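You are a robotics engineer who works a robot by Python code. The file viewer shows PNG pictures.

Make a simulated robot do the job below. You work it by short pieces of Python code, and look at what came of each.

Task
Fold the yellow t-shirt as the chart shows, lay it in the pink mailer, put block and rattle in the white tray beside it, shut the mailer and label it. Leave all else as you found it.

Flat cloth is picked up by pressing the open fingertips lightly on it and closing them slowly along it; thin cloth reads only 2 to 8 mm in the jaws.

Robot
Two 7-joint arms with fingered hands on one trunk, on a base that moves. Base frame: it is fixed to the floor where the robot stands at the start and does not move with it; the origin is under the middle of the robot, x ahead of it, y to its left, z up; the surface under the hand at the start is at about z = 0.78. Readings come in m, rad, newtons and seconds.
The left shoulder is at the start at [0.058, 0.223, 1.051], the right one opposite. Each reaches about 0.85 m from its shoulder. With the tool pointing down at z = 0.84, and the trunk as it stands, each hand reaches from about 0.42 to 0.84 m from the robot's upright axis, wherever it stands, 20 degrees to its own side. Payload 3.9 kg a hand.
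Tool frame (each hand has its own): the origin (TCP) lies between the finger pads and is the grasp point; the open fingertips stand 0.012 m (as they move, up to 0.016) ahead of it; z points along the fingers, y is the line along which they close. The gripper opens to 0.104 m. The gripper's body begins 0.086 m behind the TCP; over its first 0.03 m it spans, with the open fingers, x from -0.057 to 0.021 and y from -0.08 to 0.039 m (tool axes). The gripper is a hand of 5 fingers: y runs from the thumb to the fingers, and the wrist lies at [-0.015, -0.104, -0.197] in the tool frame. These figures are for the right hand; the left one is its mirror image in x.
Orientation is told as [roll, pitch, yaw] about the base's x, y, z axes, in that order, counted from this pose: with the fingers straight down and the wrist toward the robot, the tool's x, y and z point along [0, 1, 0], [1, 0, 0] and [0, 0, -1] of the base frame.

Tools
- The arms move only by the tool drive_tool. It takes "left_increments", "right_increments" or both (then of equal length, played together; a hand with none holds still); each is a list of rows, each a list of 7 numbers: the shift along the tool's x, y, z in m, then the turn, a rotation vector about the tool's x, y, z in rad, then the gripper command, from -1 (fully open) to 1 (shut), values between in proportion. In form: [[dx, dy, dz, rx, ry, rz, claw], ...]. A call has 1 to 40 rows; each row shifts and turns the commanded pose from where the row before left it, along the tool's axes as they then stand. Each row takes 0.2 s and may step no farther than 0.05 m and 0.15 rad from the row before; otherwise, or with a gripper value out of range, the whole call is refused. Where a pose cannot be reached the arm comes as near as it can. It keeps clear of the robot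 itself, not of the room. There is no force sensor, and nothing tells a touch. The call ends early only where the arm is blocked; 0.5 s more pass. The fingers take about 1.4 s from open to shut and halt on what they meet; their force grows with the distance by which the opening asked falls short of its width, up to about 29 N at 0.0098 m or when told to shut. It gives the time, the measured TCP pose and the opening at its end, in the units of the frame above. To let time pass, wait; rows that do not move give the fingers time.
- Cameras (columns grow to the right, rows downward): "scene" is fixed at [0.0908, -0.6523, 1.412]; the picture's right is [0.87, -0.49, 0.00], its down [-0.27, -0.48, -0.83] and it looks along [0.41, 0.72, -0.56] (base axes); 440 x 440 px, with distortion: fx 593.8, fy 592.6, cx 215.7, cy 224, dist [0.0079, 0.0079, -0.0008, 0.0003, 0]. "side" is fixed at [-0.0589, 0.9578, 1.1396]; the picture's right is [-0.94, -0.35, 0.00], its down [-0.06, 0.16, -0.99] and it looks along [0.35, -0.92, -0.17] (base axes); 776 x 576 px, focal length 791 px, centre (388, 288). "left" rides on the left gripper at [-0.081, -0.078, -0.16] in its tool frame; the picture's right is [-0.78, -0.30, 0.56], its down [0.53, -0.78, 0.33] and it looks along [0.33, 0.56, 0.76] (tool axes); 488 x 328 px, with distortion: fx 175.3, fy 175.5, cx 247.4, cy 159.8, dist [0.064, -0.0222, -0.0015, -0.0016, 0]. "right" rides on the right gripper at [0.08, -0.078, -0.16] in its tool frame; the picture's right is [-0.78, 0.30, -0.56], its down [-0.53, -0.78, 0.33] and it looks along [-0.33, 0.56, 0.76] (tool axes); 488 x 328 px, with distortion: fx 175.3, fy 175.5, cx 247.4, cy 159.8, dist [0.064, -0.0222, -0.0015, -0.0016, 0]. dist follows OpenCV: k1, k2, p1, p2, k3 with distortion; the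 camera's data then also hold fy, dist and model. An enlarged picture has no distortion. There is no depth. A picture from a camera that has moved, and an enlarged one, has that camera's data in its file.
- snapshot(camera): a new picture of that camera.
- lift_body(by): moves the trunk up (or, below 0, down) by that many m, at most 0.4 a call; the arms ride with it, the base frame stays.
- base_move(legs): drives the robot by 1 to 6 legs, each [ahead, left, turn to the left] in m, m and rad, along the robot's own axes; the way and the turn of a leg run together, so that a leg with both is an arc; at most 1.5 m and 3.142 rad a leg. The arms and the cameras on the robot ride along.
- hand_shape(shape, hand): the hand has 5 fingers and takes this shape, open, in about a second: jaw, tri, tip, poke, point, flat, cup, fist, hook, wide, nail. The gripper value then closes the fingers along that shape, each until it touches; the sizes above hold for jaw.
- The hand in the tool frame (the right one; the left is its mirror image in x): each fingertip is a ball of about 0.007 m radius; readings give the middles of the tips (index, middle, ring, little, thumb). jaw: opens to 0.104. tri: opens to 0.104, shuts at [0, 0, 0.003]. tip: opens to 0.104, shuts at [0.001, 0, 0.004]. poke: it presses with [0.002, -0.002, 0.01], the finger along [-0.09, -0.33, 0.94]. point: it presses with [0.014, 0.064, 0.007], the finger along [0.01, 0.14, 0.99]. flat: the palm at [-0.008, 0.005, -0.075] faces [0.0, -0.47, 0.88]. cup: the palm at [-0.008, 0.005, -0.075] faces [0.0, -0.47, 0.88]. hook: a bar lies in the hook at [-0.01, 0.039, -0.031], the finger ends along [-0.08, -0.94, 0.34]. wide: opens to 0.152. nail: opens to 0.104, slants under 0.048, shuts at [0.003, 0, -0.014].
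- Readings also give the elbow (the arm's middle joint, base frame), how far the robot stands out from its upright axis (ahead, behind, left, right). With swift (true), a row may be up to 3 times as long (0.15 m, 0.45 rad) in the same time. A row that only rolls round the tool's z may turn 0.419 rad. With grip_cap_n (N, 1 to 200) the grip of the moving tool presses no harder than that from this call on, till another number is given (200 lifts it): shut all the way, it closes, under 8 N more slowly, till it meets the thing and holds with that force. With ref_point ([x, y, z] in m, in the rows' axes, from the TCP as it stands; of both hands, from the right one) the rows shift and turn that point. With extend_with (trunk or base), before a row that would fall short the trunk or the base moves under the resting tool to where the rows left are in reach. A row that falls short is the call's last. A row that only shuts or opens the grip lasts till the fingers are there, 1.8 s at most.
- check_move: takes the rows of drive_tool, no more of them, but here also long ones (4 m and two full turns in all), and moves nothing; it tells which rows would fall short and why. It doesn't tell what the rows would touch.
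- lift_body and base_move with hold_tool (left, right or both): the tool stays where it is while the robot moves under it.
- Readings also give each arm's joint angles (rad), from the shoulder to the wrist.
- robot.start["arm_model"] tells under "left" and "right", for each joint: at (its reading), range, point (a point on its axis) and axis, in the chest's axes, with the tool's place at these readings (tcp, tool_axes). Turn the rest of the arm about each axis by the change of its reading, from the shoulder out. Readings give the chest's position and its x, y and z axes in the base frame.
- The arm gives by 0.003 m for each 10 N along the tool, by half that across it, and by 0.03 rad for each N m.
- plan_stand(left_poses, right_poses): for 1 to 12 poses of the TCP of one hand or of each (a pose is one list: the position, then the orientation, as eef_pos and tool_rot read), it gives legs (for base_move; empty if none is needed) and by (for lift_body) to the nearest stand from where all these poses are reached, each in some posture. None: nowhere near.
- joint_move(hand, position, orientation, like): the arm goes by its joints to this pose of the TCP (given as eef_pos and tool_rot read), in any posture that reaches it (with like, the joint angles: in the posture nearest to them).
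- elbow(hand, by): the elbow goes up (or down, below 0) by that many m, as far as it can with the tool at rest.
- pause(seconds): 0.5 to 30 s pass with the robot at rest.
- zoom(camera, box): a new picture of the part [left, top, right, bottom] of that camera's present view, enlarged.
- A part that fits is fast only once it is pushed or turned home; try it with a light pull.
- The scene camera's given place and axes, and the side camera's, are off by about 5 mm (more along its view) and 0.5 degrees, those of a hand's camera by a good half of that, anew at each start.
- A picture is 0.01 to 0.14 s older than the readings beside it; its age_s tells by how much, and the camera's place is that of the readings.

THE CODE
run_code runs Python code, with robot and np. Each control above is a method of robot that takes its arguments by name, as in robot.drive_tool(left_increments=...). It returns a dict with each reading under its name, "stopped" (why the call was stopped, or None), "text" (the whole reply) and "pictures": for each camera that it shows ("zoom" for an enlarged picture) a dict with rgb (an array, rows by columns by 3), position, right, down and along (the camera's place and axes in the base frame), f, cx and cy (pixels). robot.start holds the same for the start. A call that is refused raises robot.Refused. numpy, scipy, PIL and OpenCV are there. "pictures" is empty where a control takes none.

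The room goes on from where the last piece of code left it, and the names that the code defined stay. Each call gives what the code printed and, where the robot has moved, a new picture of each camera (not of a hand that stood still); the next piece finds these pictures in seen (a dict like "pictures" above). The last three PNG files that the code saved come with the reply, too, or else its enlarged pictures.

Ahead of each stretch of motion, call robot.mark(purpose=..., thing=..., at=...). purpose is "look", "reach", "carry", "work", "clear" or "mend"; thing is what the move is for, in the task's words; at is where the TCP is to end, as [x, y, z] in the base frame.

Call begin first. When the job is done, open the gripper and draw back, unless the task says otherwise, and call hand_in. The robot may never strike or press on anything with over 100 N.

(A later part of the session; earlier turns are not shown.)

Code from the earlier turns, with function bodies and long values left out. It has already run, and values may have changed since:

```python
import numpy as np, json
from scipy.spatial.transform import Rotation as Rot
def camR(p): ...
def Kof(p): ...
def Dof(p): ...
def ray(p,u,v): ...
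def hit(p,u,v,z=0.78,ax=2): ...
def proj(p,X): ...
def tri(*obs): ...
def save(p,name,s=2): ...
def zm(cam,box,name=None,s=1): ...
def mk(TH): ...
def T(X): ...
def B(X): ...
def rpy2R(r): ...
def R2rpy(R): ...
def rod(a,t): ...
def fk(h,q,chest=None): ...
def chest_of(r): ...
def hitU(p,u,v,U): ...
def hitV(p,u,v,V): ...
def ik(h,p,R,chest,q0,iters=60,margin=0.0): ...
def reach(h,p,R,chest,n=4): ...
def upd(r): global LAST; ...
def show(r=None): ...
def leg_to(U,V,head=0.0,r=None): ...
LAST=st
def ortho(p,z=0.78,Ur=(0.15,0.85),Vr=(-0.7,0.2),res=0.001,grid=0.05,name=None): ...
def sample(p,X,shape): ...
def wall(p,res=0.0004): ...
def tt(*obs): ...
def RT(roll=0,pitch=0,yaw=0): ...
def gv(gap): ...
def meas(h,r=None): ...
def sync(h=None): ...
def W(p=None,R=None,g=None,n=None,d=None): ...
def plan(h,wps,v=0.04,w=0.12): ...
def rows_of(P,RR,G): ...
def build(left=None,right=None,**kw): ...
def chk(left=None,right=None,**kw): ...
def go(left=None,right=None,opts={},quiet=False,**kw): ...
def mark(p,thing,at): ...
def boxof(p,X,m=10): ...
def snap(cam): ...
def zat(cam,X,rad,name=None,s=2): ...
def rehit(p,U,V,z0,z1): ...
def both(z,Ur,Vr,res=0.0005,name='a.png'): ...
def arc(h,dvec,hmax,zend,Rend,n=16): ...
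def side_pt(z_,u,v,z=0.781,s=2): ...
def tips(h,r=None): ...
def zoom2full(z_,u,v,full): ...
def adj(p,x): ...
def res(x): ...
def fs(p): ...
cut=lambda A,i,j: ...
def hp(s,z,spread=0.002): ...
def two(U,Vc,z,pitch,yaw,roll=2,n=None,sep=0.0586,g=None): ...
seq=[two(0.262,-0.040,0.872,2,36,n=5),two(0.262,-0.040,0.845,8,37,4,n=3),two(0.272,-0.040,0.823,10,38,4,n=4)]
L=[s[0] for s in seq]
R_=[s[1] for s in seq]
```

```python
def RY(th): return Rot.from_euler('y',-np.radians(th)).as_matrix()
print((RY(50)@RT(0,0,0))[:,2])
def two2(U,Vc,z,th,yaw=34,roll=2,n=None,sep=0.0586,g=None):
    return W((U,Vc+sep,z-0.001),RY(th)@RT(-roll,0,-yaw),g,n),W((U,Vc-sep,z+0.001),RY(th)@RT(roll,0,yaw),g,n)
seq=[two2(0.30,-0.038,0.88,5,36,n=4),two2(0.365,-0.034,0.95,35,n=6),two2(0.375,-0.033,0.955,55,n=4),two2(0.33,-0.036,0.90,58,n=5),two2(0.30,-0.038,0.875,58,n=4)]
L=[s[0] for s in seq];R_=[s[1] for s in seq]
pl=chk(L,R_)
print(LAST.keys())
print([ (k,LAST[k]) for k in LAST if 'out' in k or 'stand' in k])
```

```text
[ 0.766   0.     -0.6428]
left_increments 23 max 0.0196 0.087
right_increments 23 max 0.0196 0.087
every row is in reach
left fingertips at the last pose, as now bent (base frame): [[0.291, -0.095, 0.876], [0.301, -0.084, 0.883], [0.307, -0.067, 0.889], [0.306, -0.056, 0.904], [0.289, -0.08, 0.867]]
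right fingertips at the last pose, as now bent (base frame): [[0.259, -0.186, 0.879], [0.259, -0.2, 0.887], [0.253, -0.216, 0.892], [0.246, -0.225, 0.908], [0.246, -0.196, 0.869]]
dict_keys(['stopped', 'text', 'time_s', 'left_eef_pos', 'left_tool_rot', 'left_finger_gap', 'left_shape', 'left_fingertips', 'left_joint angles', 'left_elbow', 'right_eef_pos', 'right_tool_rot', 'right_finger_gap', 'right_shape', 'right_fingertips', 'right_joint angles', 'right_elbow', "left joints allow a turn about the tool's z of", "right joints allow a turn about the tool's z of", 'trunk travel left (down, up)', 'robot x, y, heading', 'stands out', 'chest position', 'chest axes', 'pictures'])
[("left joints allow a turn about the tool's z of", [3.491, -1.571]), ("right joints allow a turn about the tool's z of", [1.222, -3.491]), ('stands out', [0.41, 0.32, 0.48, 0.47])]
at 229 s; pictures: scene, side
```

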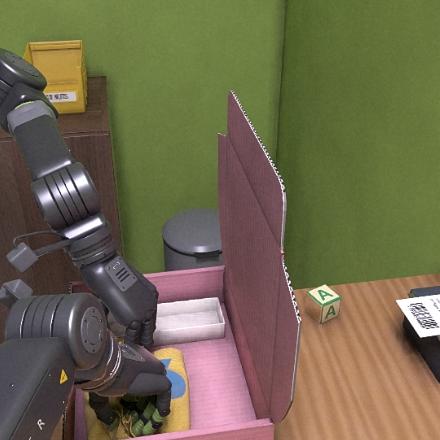

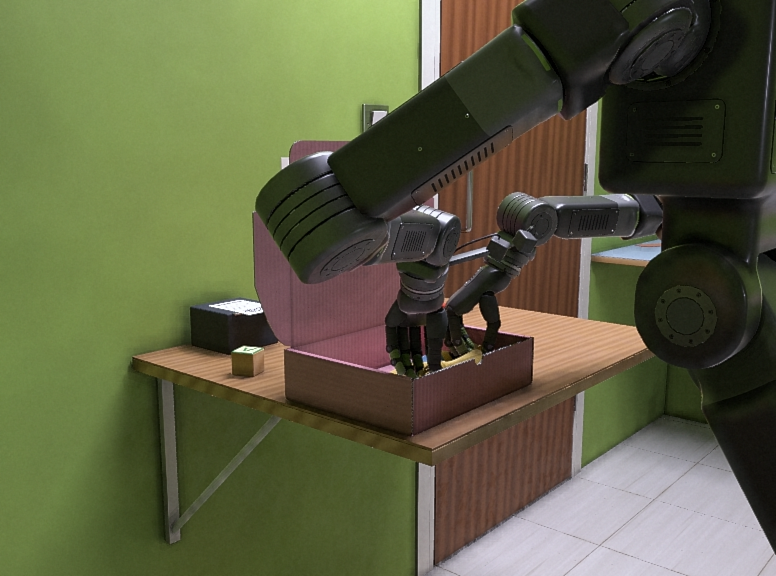

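```python
mark('mend','yellow t-shirt, straighten it in the mailer',(0.395,-0.092,0.95))
seq=[two2(0.305,-0.038,0.88,5,36,n=4),two2(0.375,-0.035,0.945,35,n=6),two2(0.395,-0.034,0.952,55,n=4)]
r=go([s[0] for s in seq],[s[1] for s in seq])
z3=zat('scene',(0.35,-0.03,0.86),0.16,'z3.png',2)
z4=zat('side',(0.35,-0.03,0.88),0.14,'z4.png',2)
both(0.80,(0.15,0.50),(-0.22,0.18),0.00045,'a.png')
```

```text
left at [0.3955 0.0237 0.9517] err [ 0.0005 -0.0009  0.0007] rot err [ 0.0045 -0.0029 -0.0016] gap 0.0033 elb [0.0802 0.3796 1.042 ]
right at [ 0.3948 -0.093   0.9533] err [-0.0002 -0.0004  0.0003] rot err [ 0.0026 -0.0022  0.0015] gap 0.0081 elb [ 0.0621 -0.4442  1.01  ]
at 234 s; pictures: scene, right, left, side, z3.png, z4.png, a.png
```

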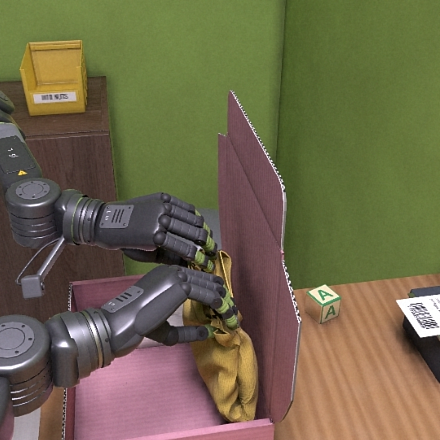

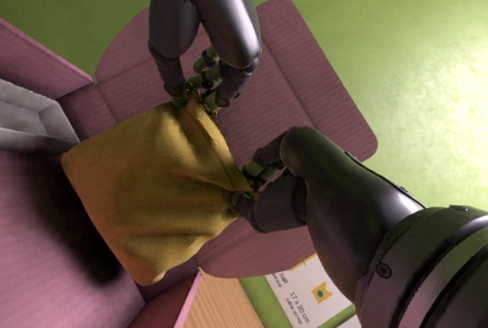

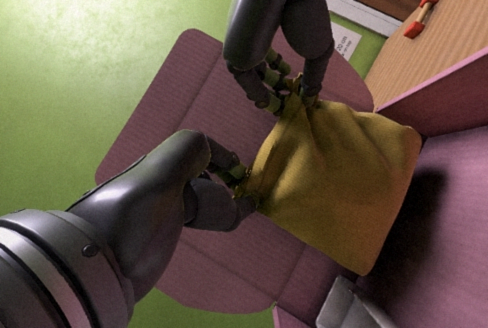

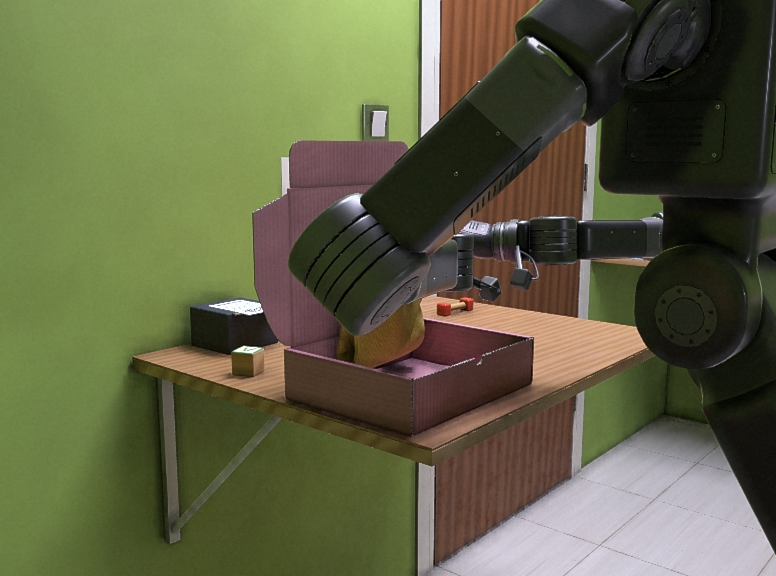

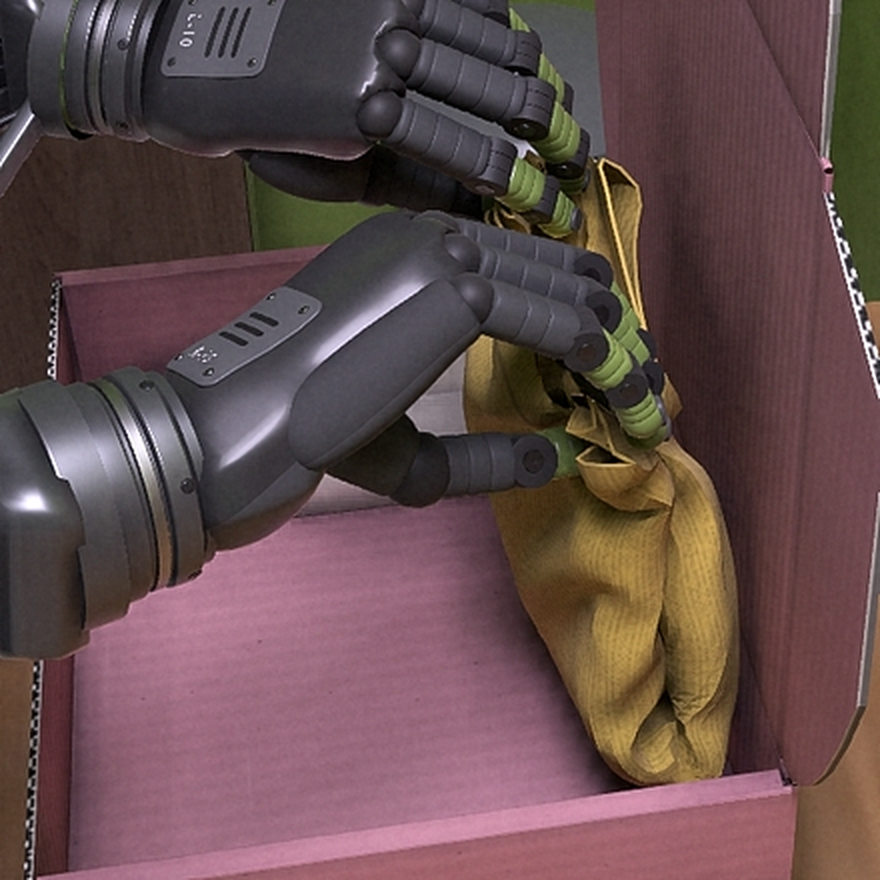

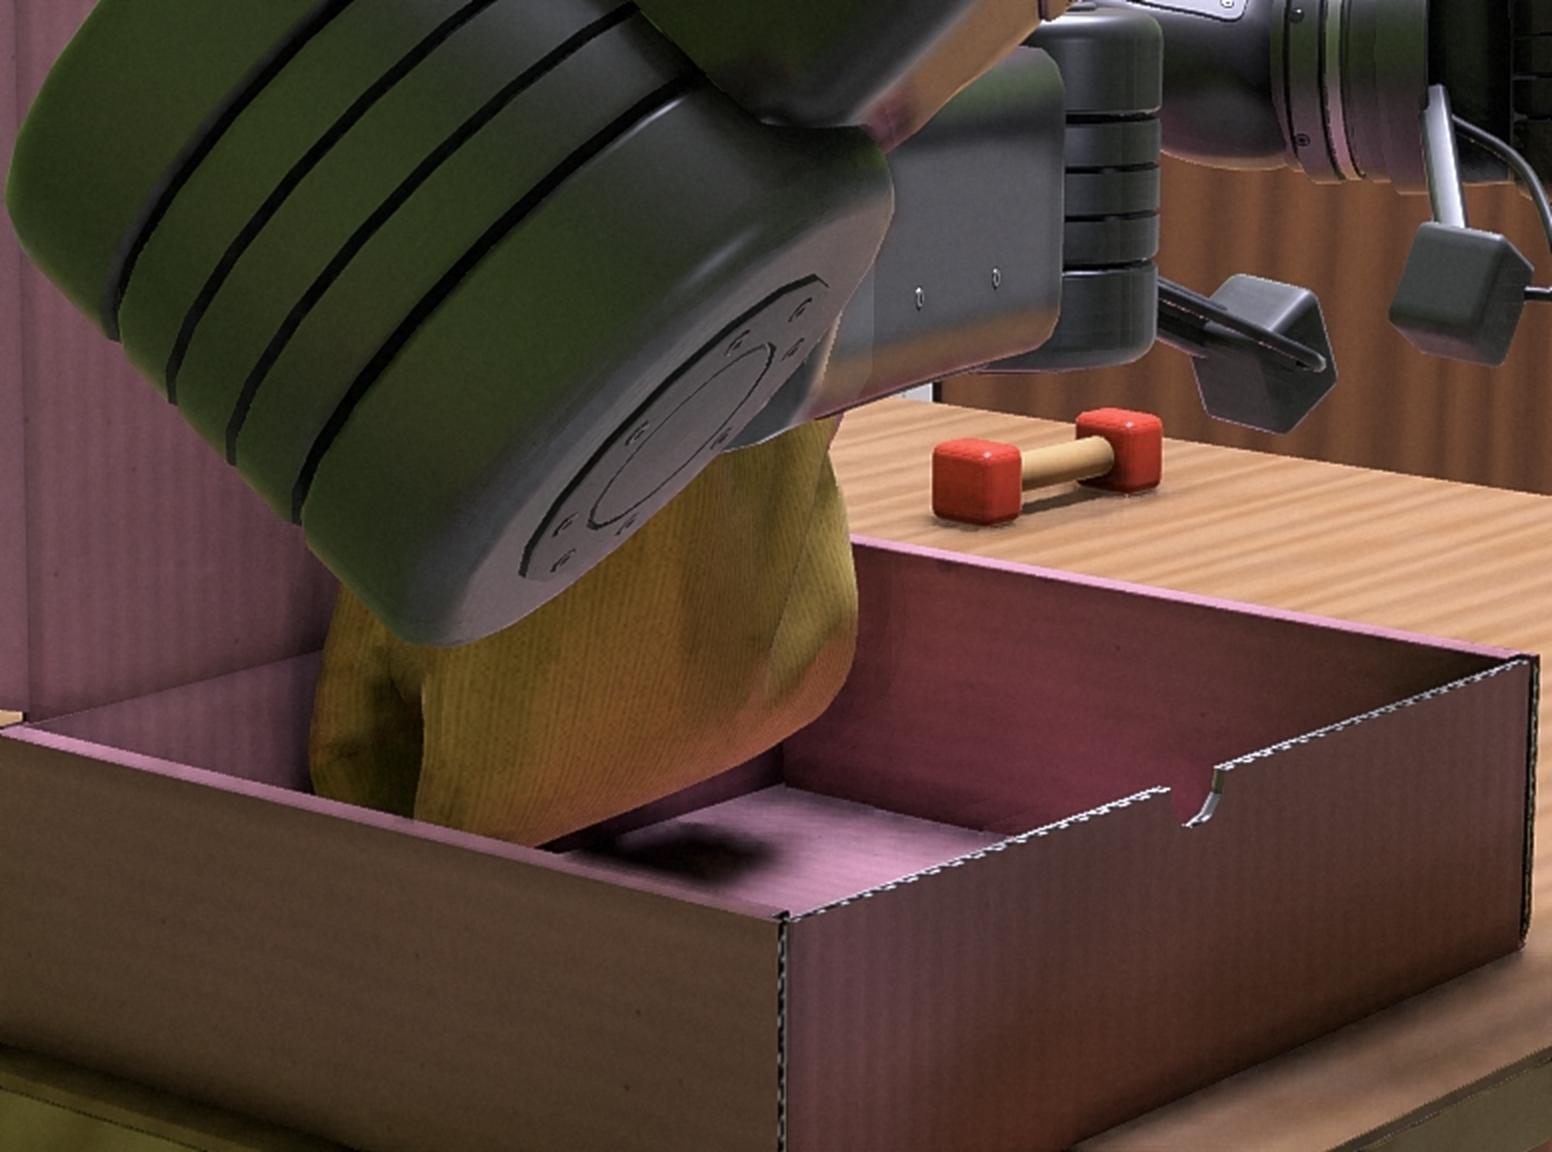

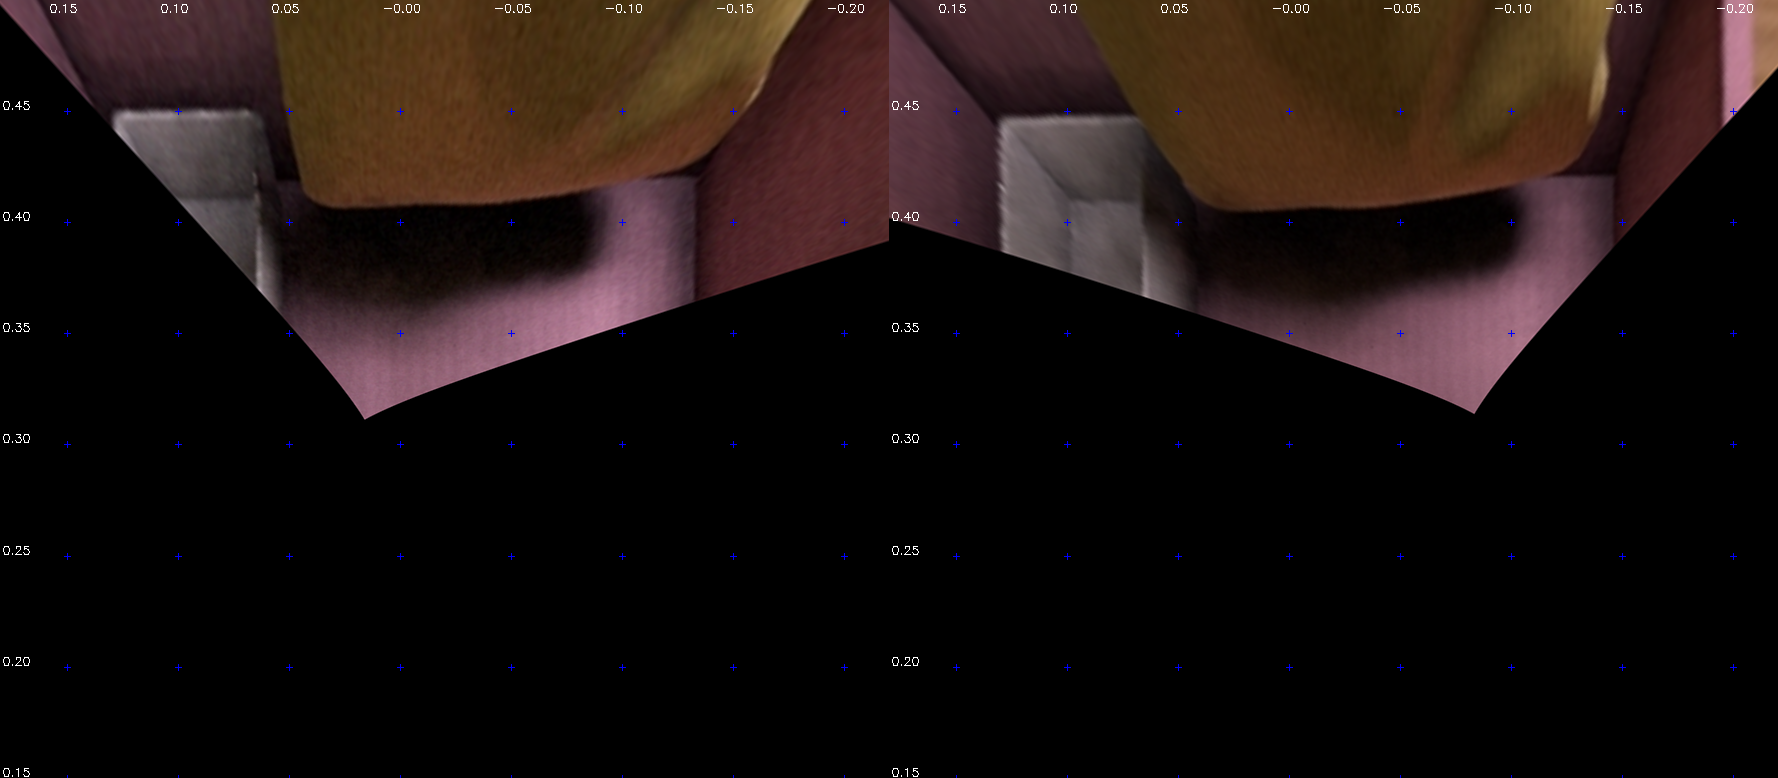

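```python
mark('carry','yellow t-shirt, into the pink mailer',(0.305,-0.097,0.873))
seq=[two2(0.385,-0.035,0.928,60,n=4),two2(0.345,-0.036,0.898,60,n=5),two2(0.308,-0.038,0.873,54,n=5)]
L=[s[0] for s in seq];R_=[s[1] for s in seq]
r=go(L,R_)
z3=zat('scene',(0.33,-0.03,0.84),0.16,'z3.png',2)
z4=zat('side',(0.33,-0.03,0.86),0.14,'z4.png',2)
both(0.80,(0.20,0.50),(-0.22,0.18),0.00045,'a.png')
```

```text
left at [0.3078 0.0196 0.8716] err [-0.0002 -0.001  -0.0004] rot err [ 0.0045 -0.0049 -0.0024] gap 0.0033 elb [0.0243 0.3754 1.012 ]
right at [ 0.3088 -0.0977  0.8738] err [ 0.0008 -0.0011 -0.0002] rot err [-0.0012 -0.0057 -0.0001] gap 0.0081 elb [-0.0089 -0.4475  0.99  ]
at 237 s; pictures: scene, right, left, side, z3.png, z4.png, a.png
```

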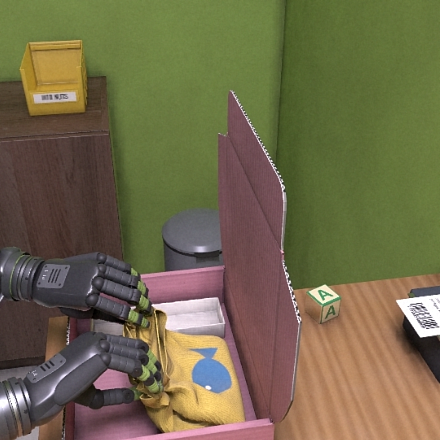

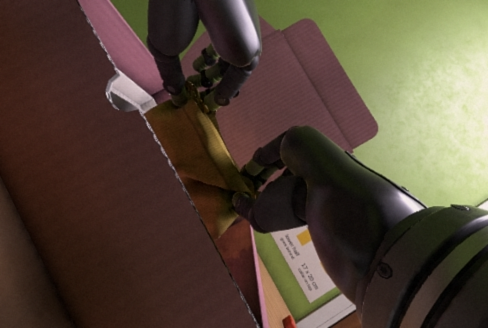

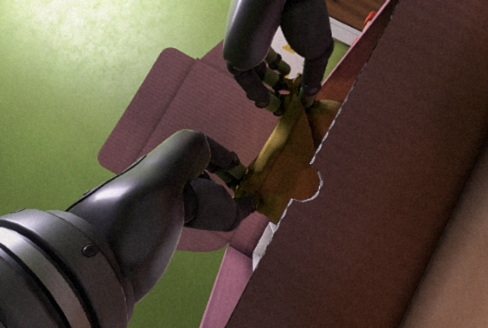

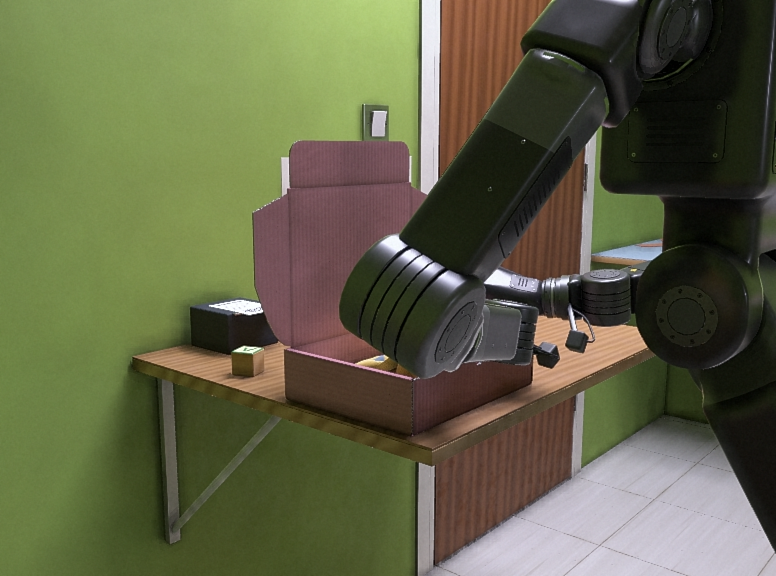

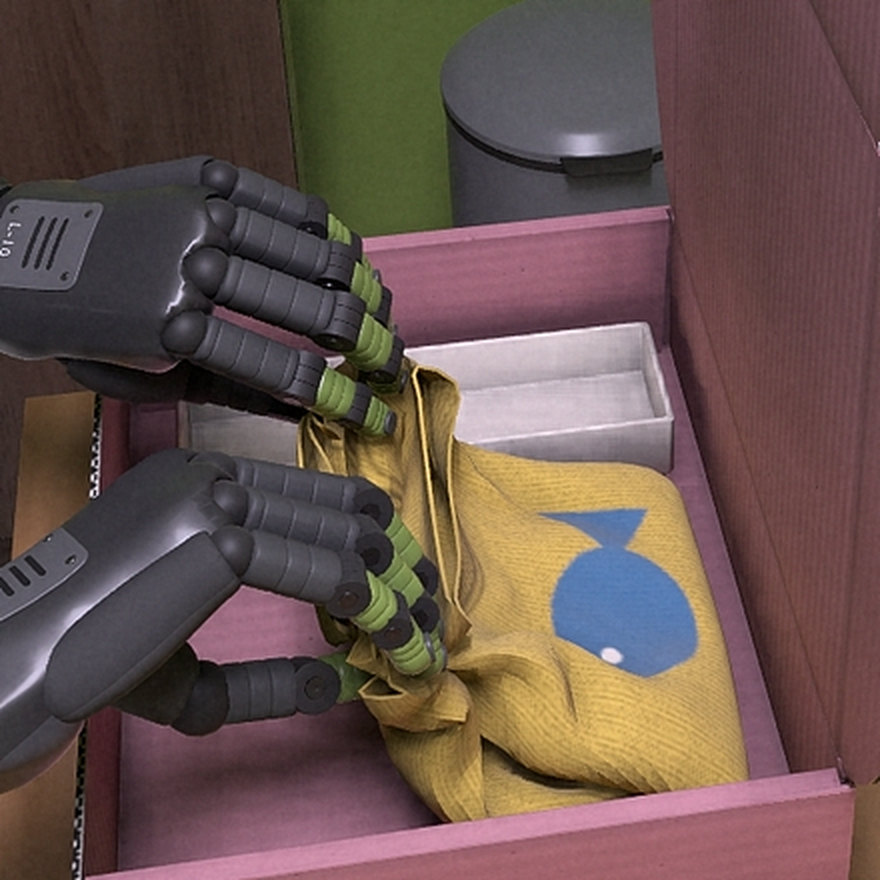

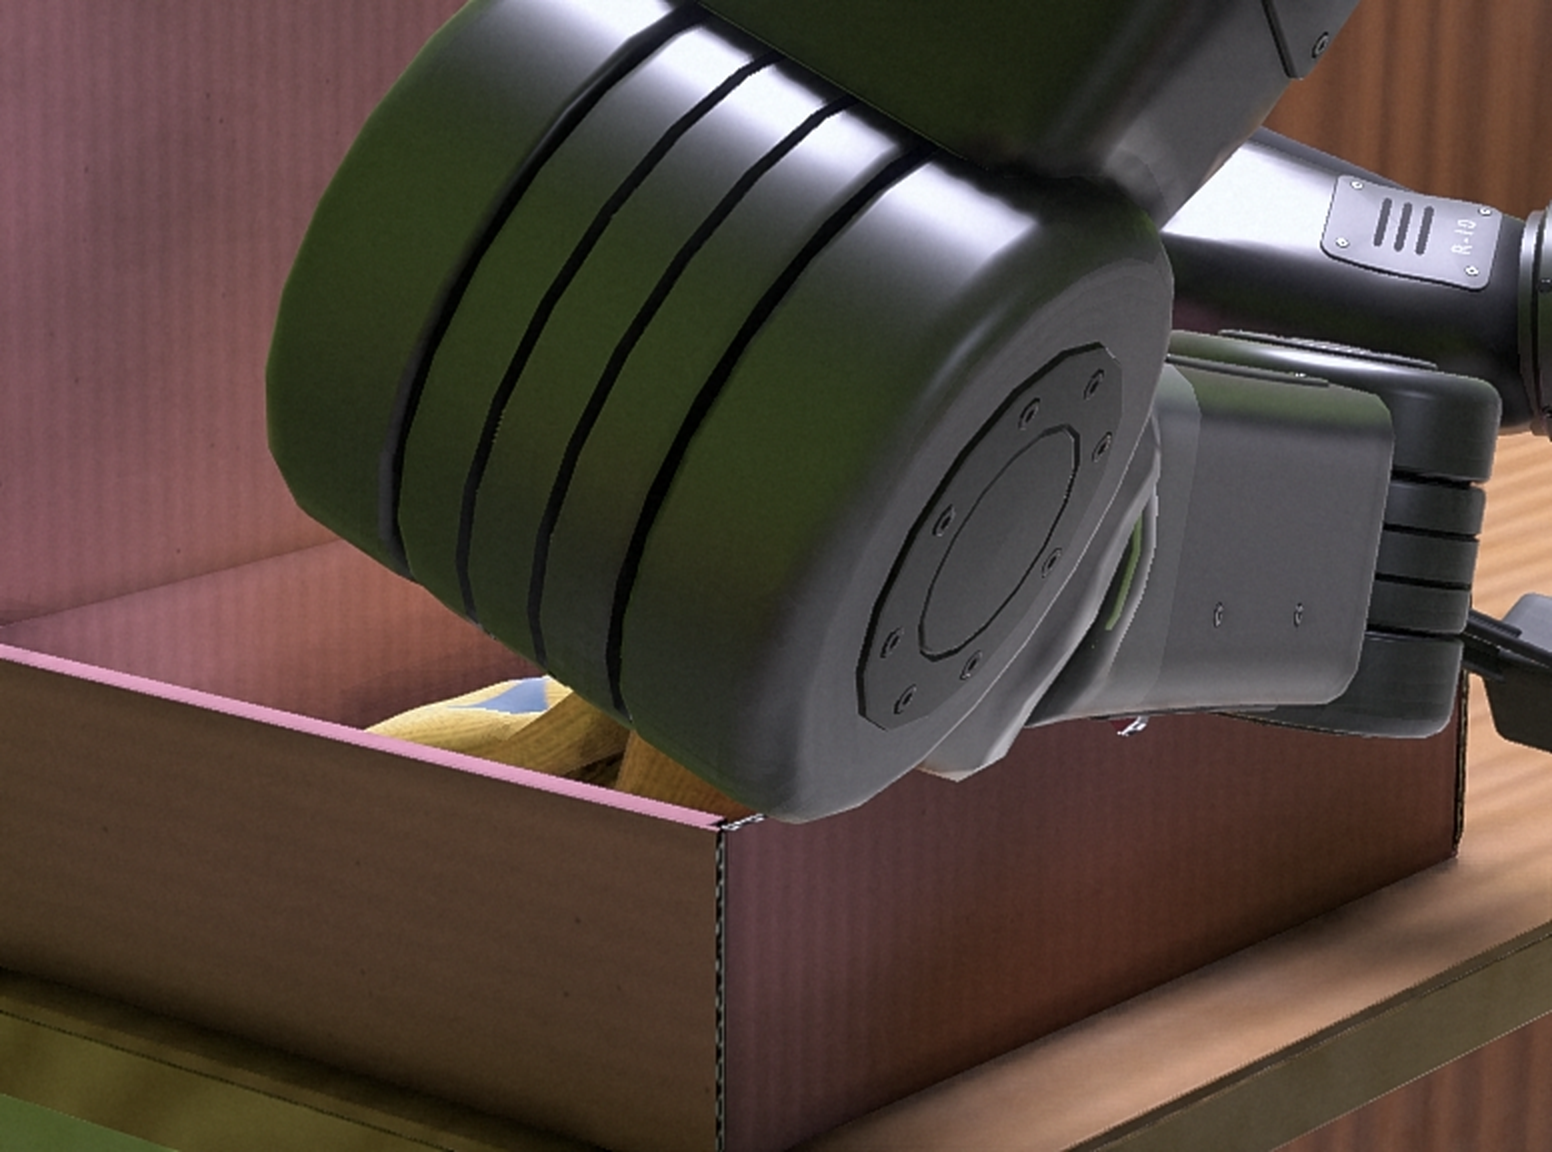

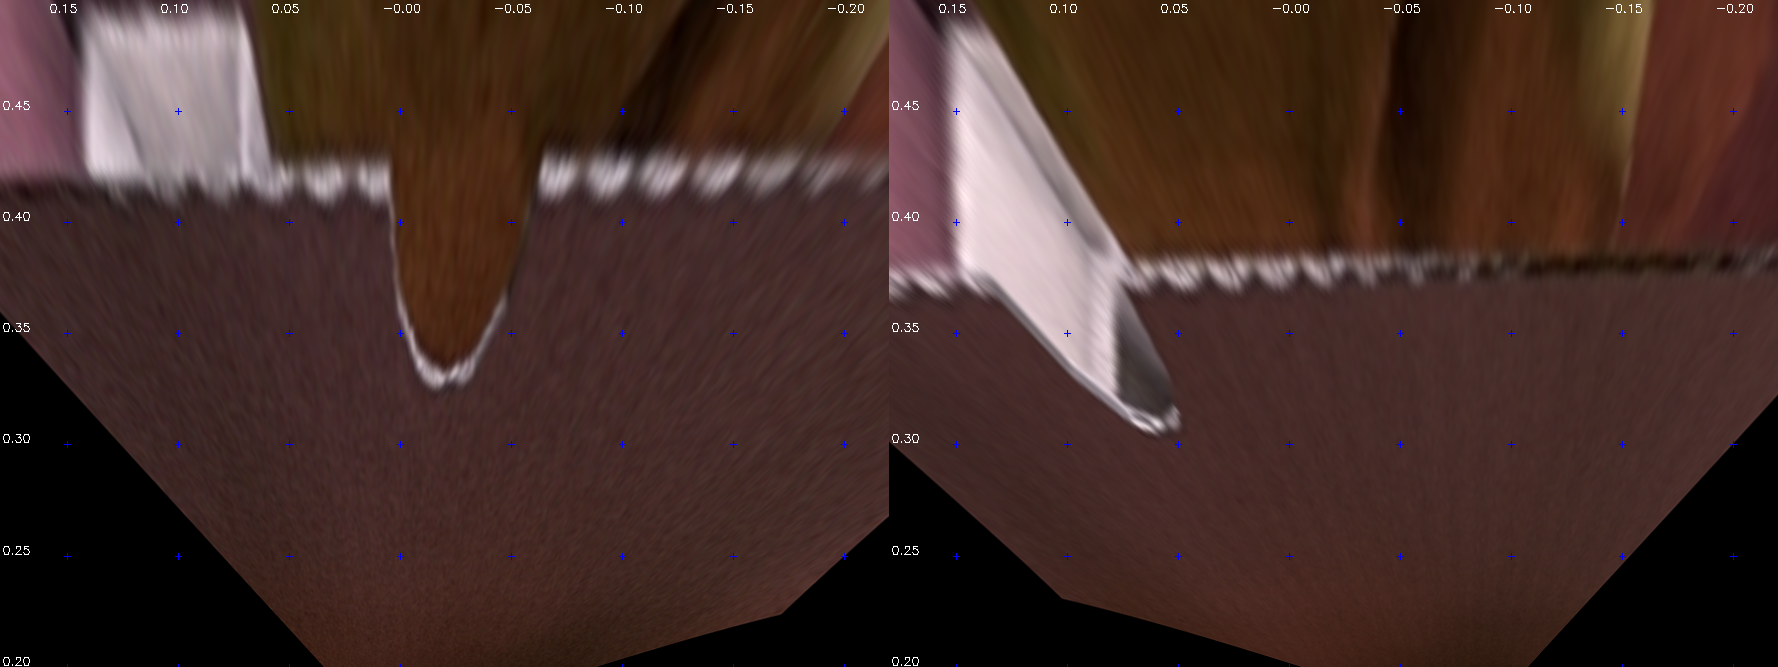

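```python
mark('clear','yellow t-shirt',(0.25,-0.12,0.93))
seq=[two2(0.298,-0.038,0.875,50,n=2),two2(0.294,-0.038,0.881,46,n=4,g=gv(0.03)),two2(0.262,-0.038,0.888,40,n=3),two2(0.255,-0.038,0.95,15,n=6,sep=0.075)]
L=[s[0] for s in seq];R_=[s[1] for s in seq]
r=go(L,R_)
z3=zat('scene',(0.33,-0.03,0.82),0.16,'z3.png',2)
both(0.805,(0.18,0.50),(-0.20,0.16),0.0004,'a.png')
```

```text
left at [0.2551 0.0357 0.9486] err [ 0.0001 -0.0013 -0.0004] rot err [ 0.0012  0.0031 -0.001 ] gap 0.0314 elb [0.0839 0.4075 1.075 ]
right at [ 0.2557 -0.1133  0.951 ] err [ 0.0007 -0.0003  0.    ] rot err [ 0.0041  0.0007 -0.0012] gap 0.0289 elb [ 0.066  -0.4726  1.036 ]
at 241 s; pictures: scene, right, left, side, z3.png, a.png
```

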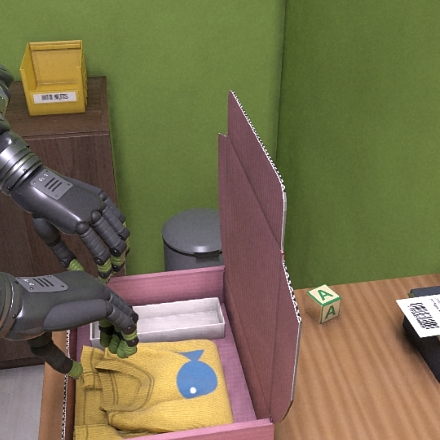

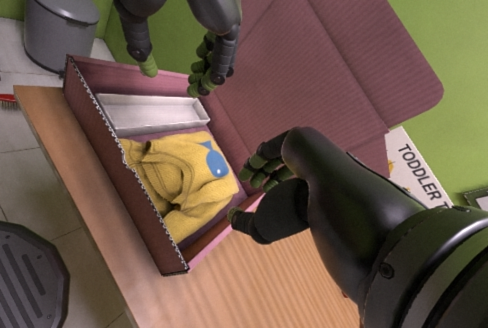

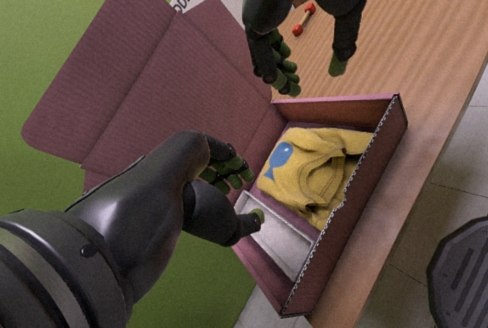

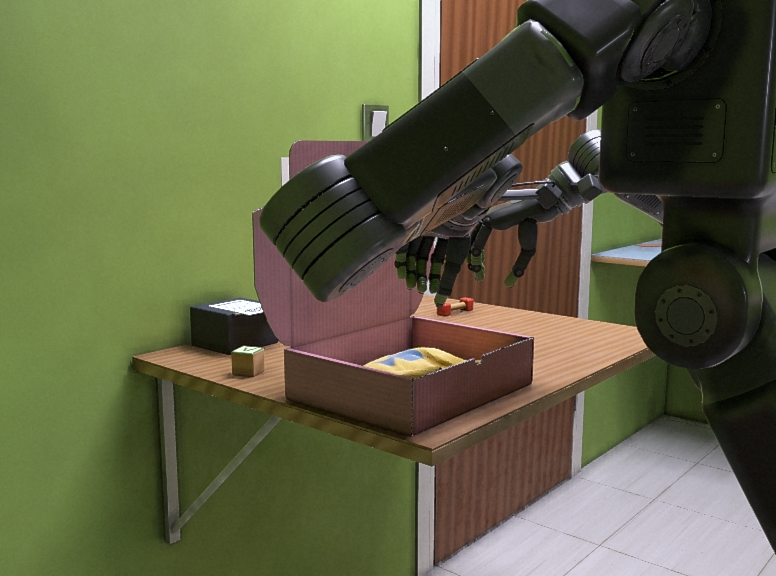

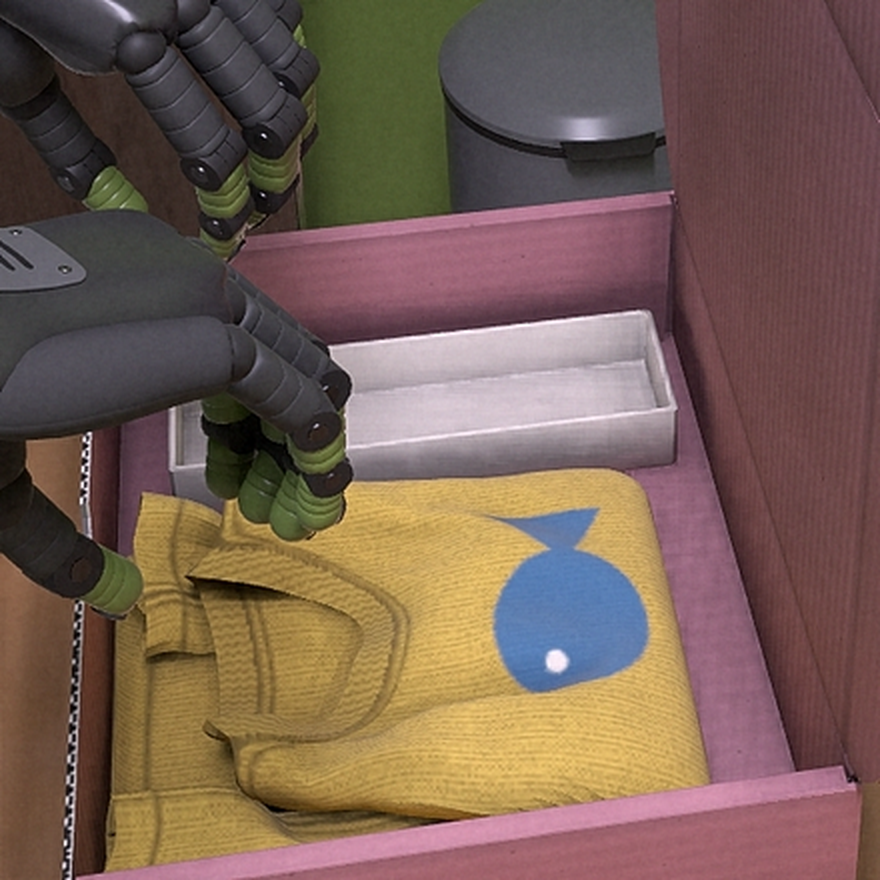

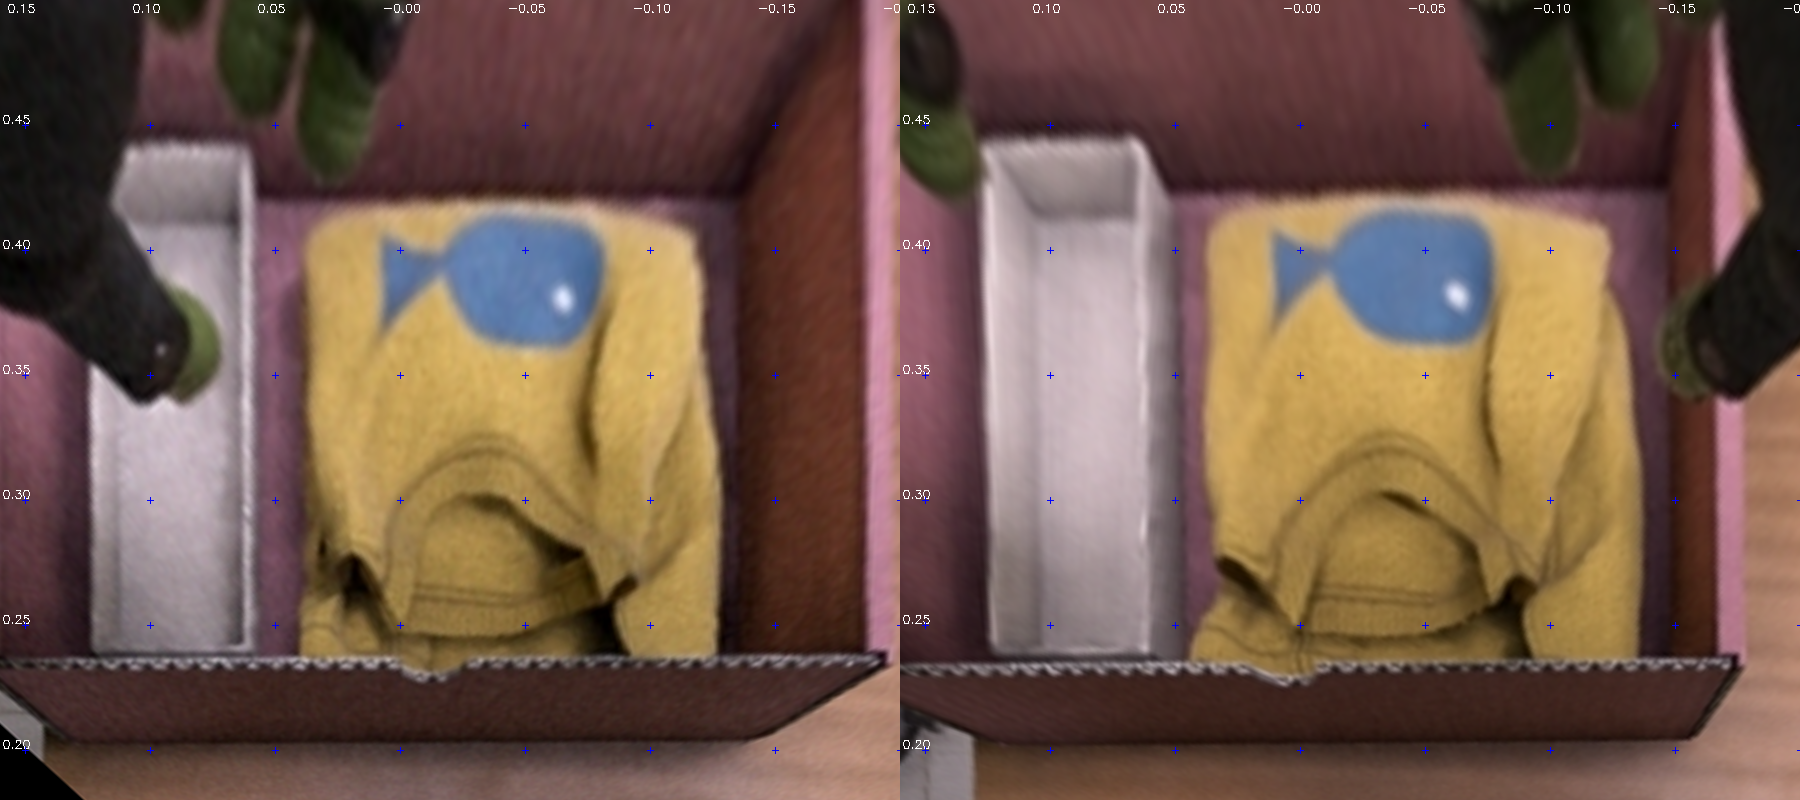

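```python
zl=zat('left',(0.30,-0.04,0.81),0.085,'z1.png',3); zr=zat('right',(0.30,-0.04,0.81),0.085,'z2.png',3)
from scipy.ndimage import gaussian_filter,uniform_filter
def sweep(pa,pb,Ur,Vr,zs,res=0.0007,sig=5):
    best=None
    sc=[]
    for z in zs:
        A=ortho(pa,z,Ur,Vr,res,grid=0).astype(float).mean(2);Bq=ortho(pb,z,Ur,Vr,res,grid=0).astype(float).mean(2)
        A=gaussian_filter(A,0.7)-gaussian_filter(A,6);Bq=gaussian_filter(Bq,0.7)-gaussian_filter(Bq,6)
        sc.append(gaussian_filter(A*Bq,sig)/np.sqrt(gaussian_filter(A*A,sig)*gaussian_filter(Bq*Bq,sig)+1e-3))
    sc=np.array(sc);return np.array(zs)[sc.argmax(0)],sc.max(0)
Ur=(0.22,0.44);Vr=(-0.15,0.06)
Z,S=sweep(zl,zr,Ur,Vr,np.arange(0.783,0.856,0.002))
np.set_printoptions(linewidth=200)
print('   V:',np.round(np.arange(0.05,-0.145,-0.0105)*1000).astype(int))
for u in np.arange(0.42,0.225,-0.01):
    i=int((Ur[1]-u)/0.0007);print('%.2f'%u,' '.join(('%3d'%round((Z[i,int((Vr[1]-v)/0.0007)]-0.783)*1000) if S[i,int((Vr[1]-v)/0.0007)]>0.55 else '  .') for v in np.arange(0.05,-0.145,-0.0105)))
z3=zat('scene',(0.27,-0.03,0.81),0.09,'z3.png',2)
```

```text
V: [  50   40   29   18    8   -3  -13  -24  -34  -45  -55  -66  -76  -87  -97 -108 -118 -129 -139]
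0.42   4   .   .   .   .   2   .   .   .   .   .   .  14   .   .   .   2   4   .
0.41   .   .  18  72   .  10   .   .   .   .   .   .  20   .   .   .   8   .   .
0.40   6   .  26   .   .   .   .   .   .   .   .   .  24   .   .   .  14  28   .
0.39   4  14  20  38  28  24   .  36   .   0   .  30  28   .   .   .  18  30   .
0.38   6  14  20  46  28  32   .  28  14  12  22  22  28   .   .   .  20  34   .
0.37  10  16  16  28  28  38  32  26  14  22   .   .  28  32  62   .  20  24   .
0.36   .  44  22   .  32  36  38  24   .   .   .   .  28  30   .   .   .  22  20
0.35   .  46  22   .  34   .   .   .   .   .   .  26  26  28   .   .   .   4  22
0.34   .  50  22  32   .   .   .   .   .   8   .  16  22  28  28  16  14   2  24
0.33   .  52  26   .  28   .   .   .   .   8  12  16  18  18   .  16  16   4   .
0.32   .  54  28   .   .  20  20  26   0   6  10   6  16  16   .  14  12  10   .
0.31   .  56  28  38  72  20  20  28   0   6   4   6   8  18  16  14  18   .  24
0.30   .  60  30  40  22  20  12  18   4   2   0   4  10  18  20  16  26   .  32
0.29   .  62  64  40  26  22  14  18  16  10   0   4   .   .  20   .   0   .  38
0.28   .   0  66  44  30   .   .  26  30   .   2   .  22   .  66   .   .  44  44
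0.27  52   .   .  44  34  22   .   0  44   .   .   .  28  30  70  46  44  52   .
0.26  60   .   .  42  28   0   0   0   0   6  10  10  30  12  72  52  50  60   .
0.25  66  68   .   .  10   6   2   2   6  16  12   4  32  14   .  58  56  66   .
0.24   .   .   .   .   .  28   .   .  24  24  22  20   .  20   .   .   .   .   .
0.23   .   .   .   .   .  72   .  26  24  44  24  24  22  22  72  70   .   .   .
at 241 s; pictures: z1.png, z2.png, z3.png
```

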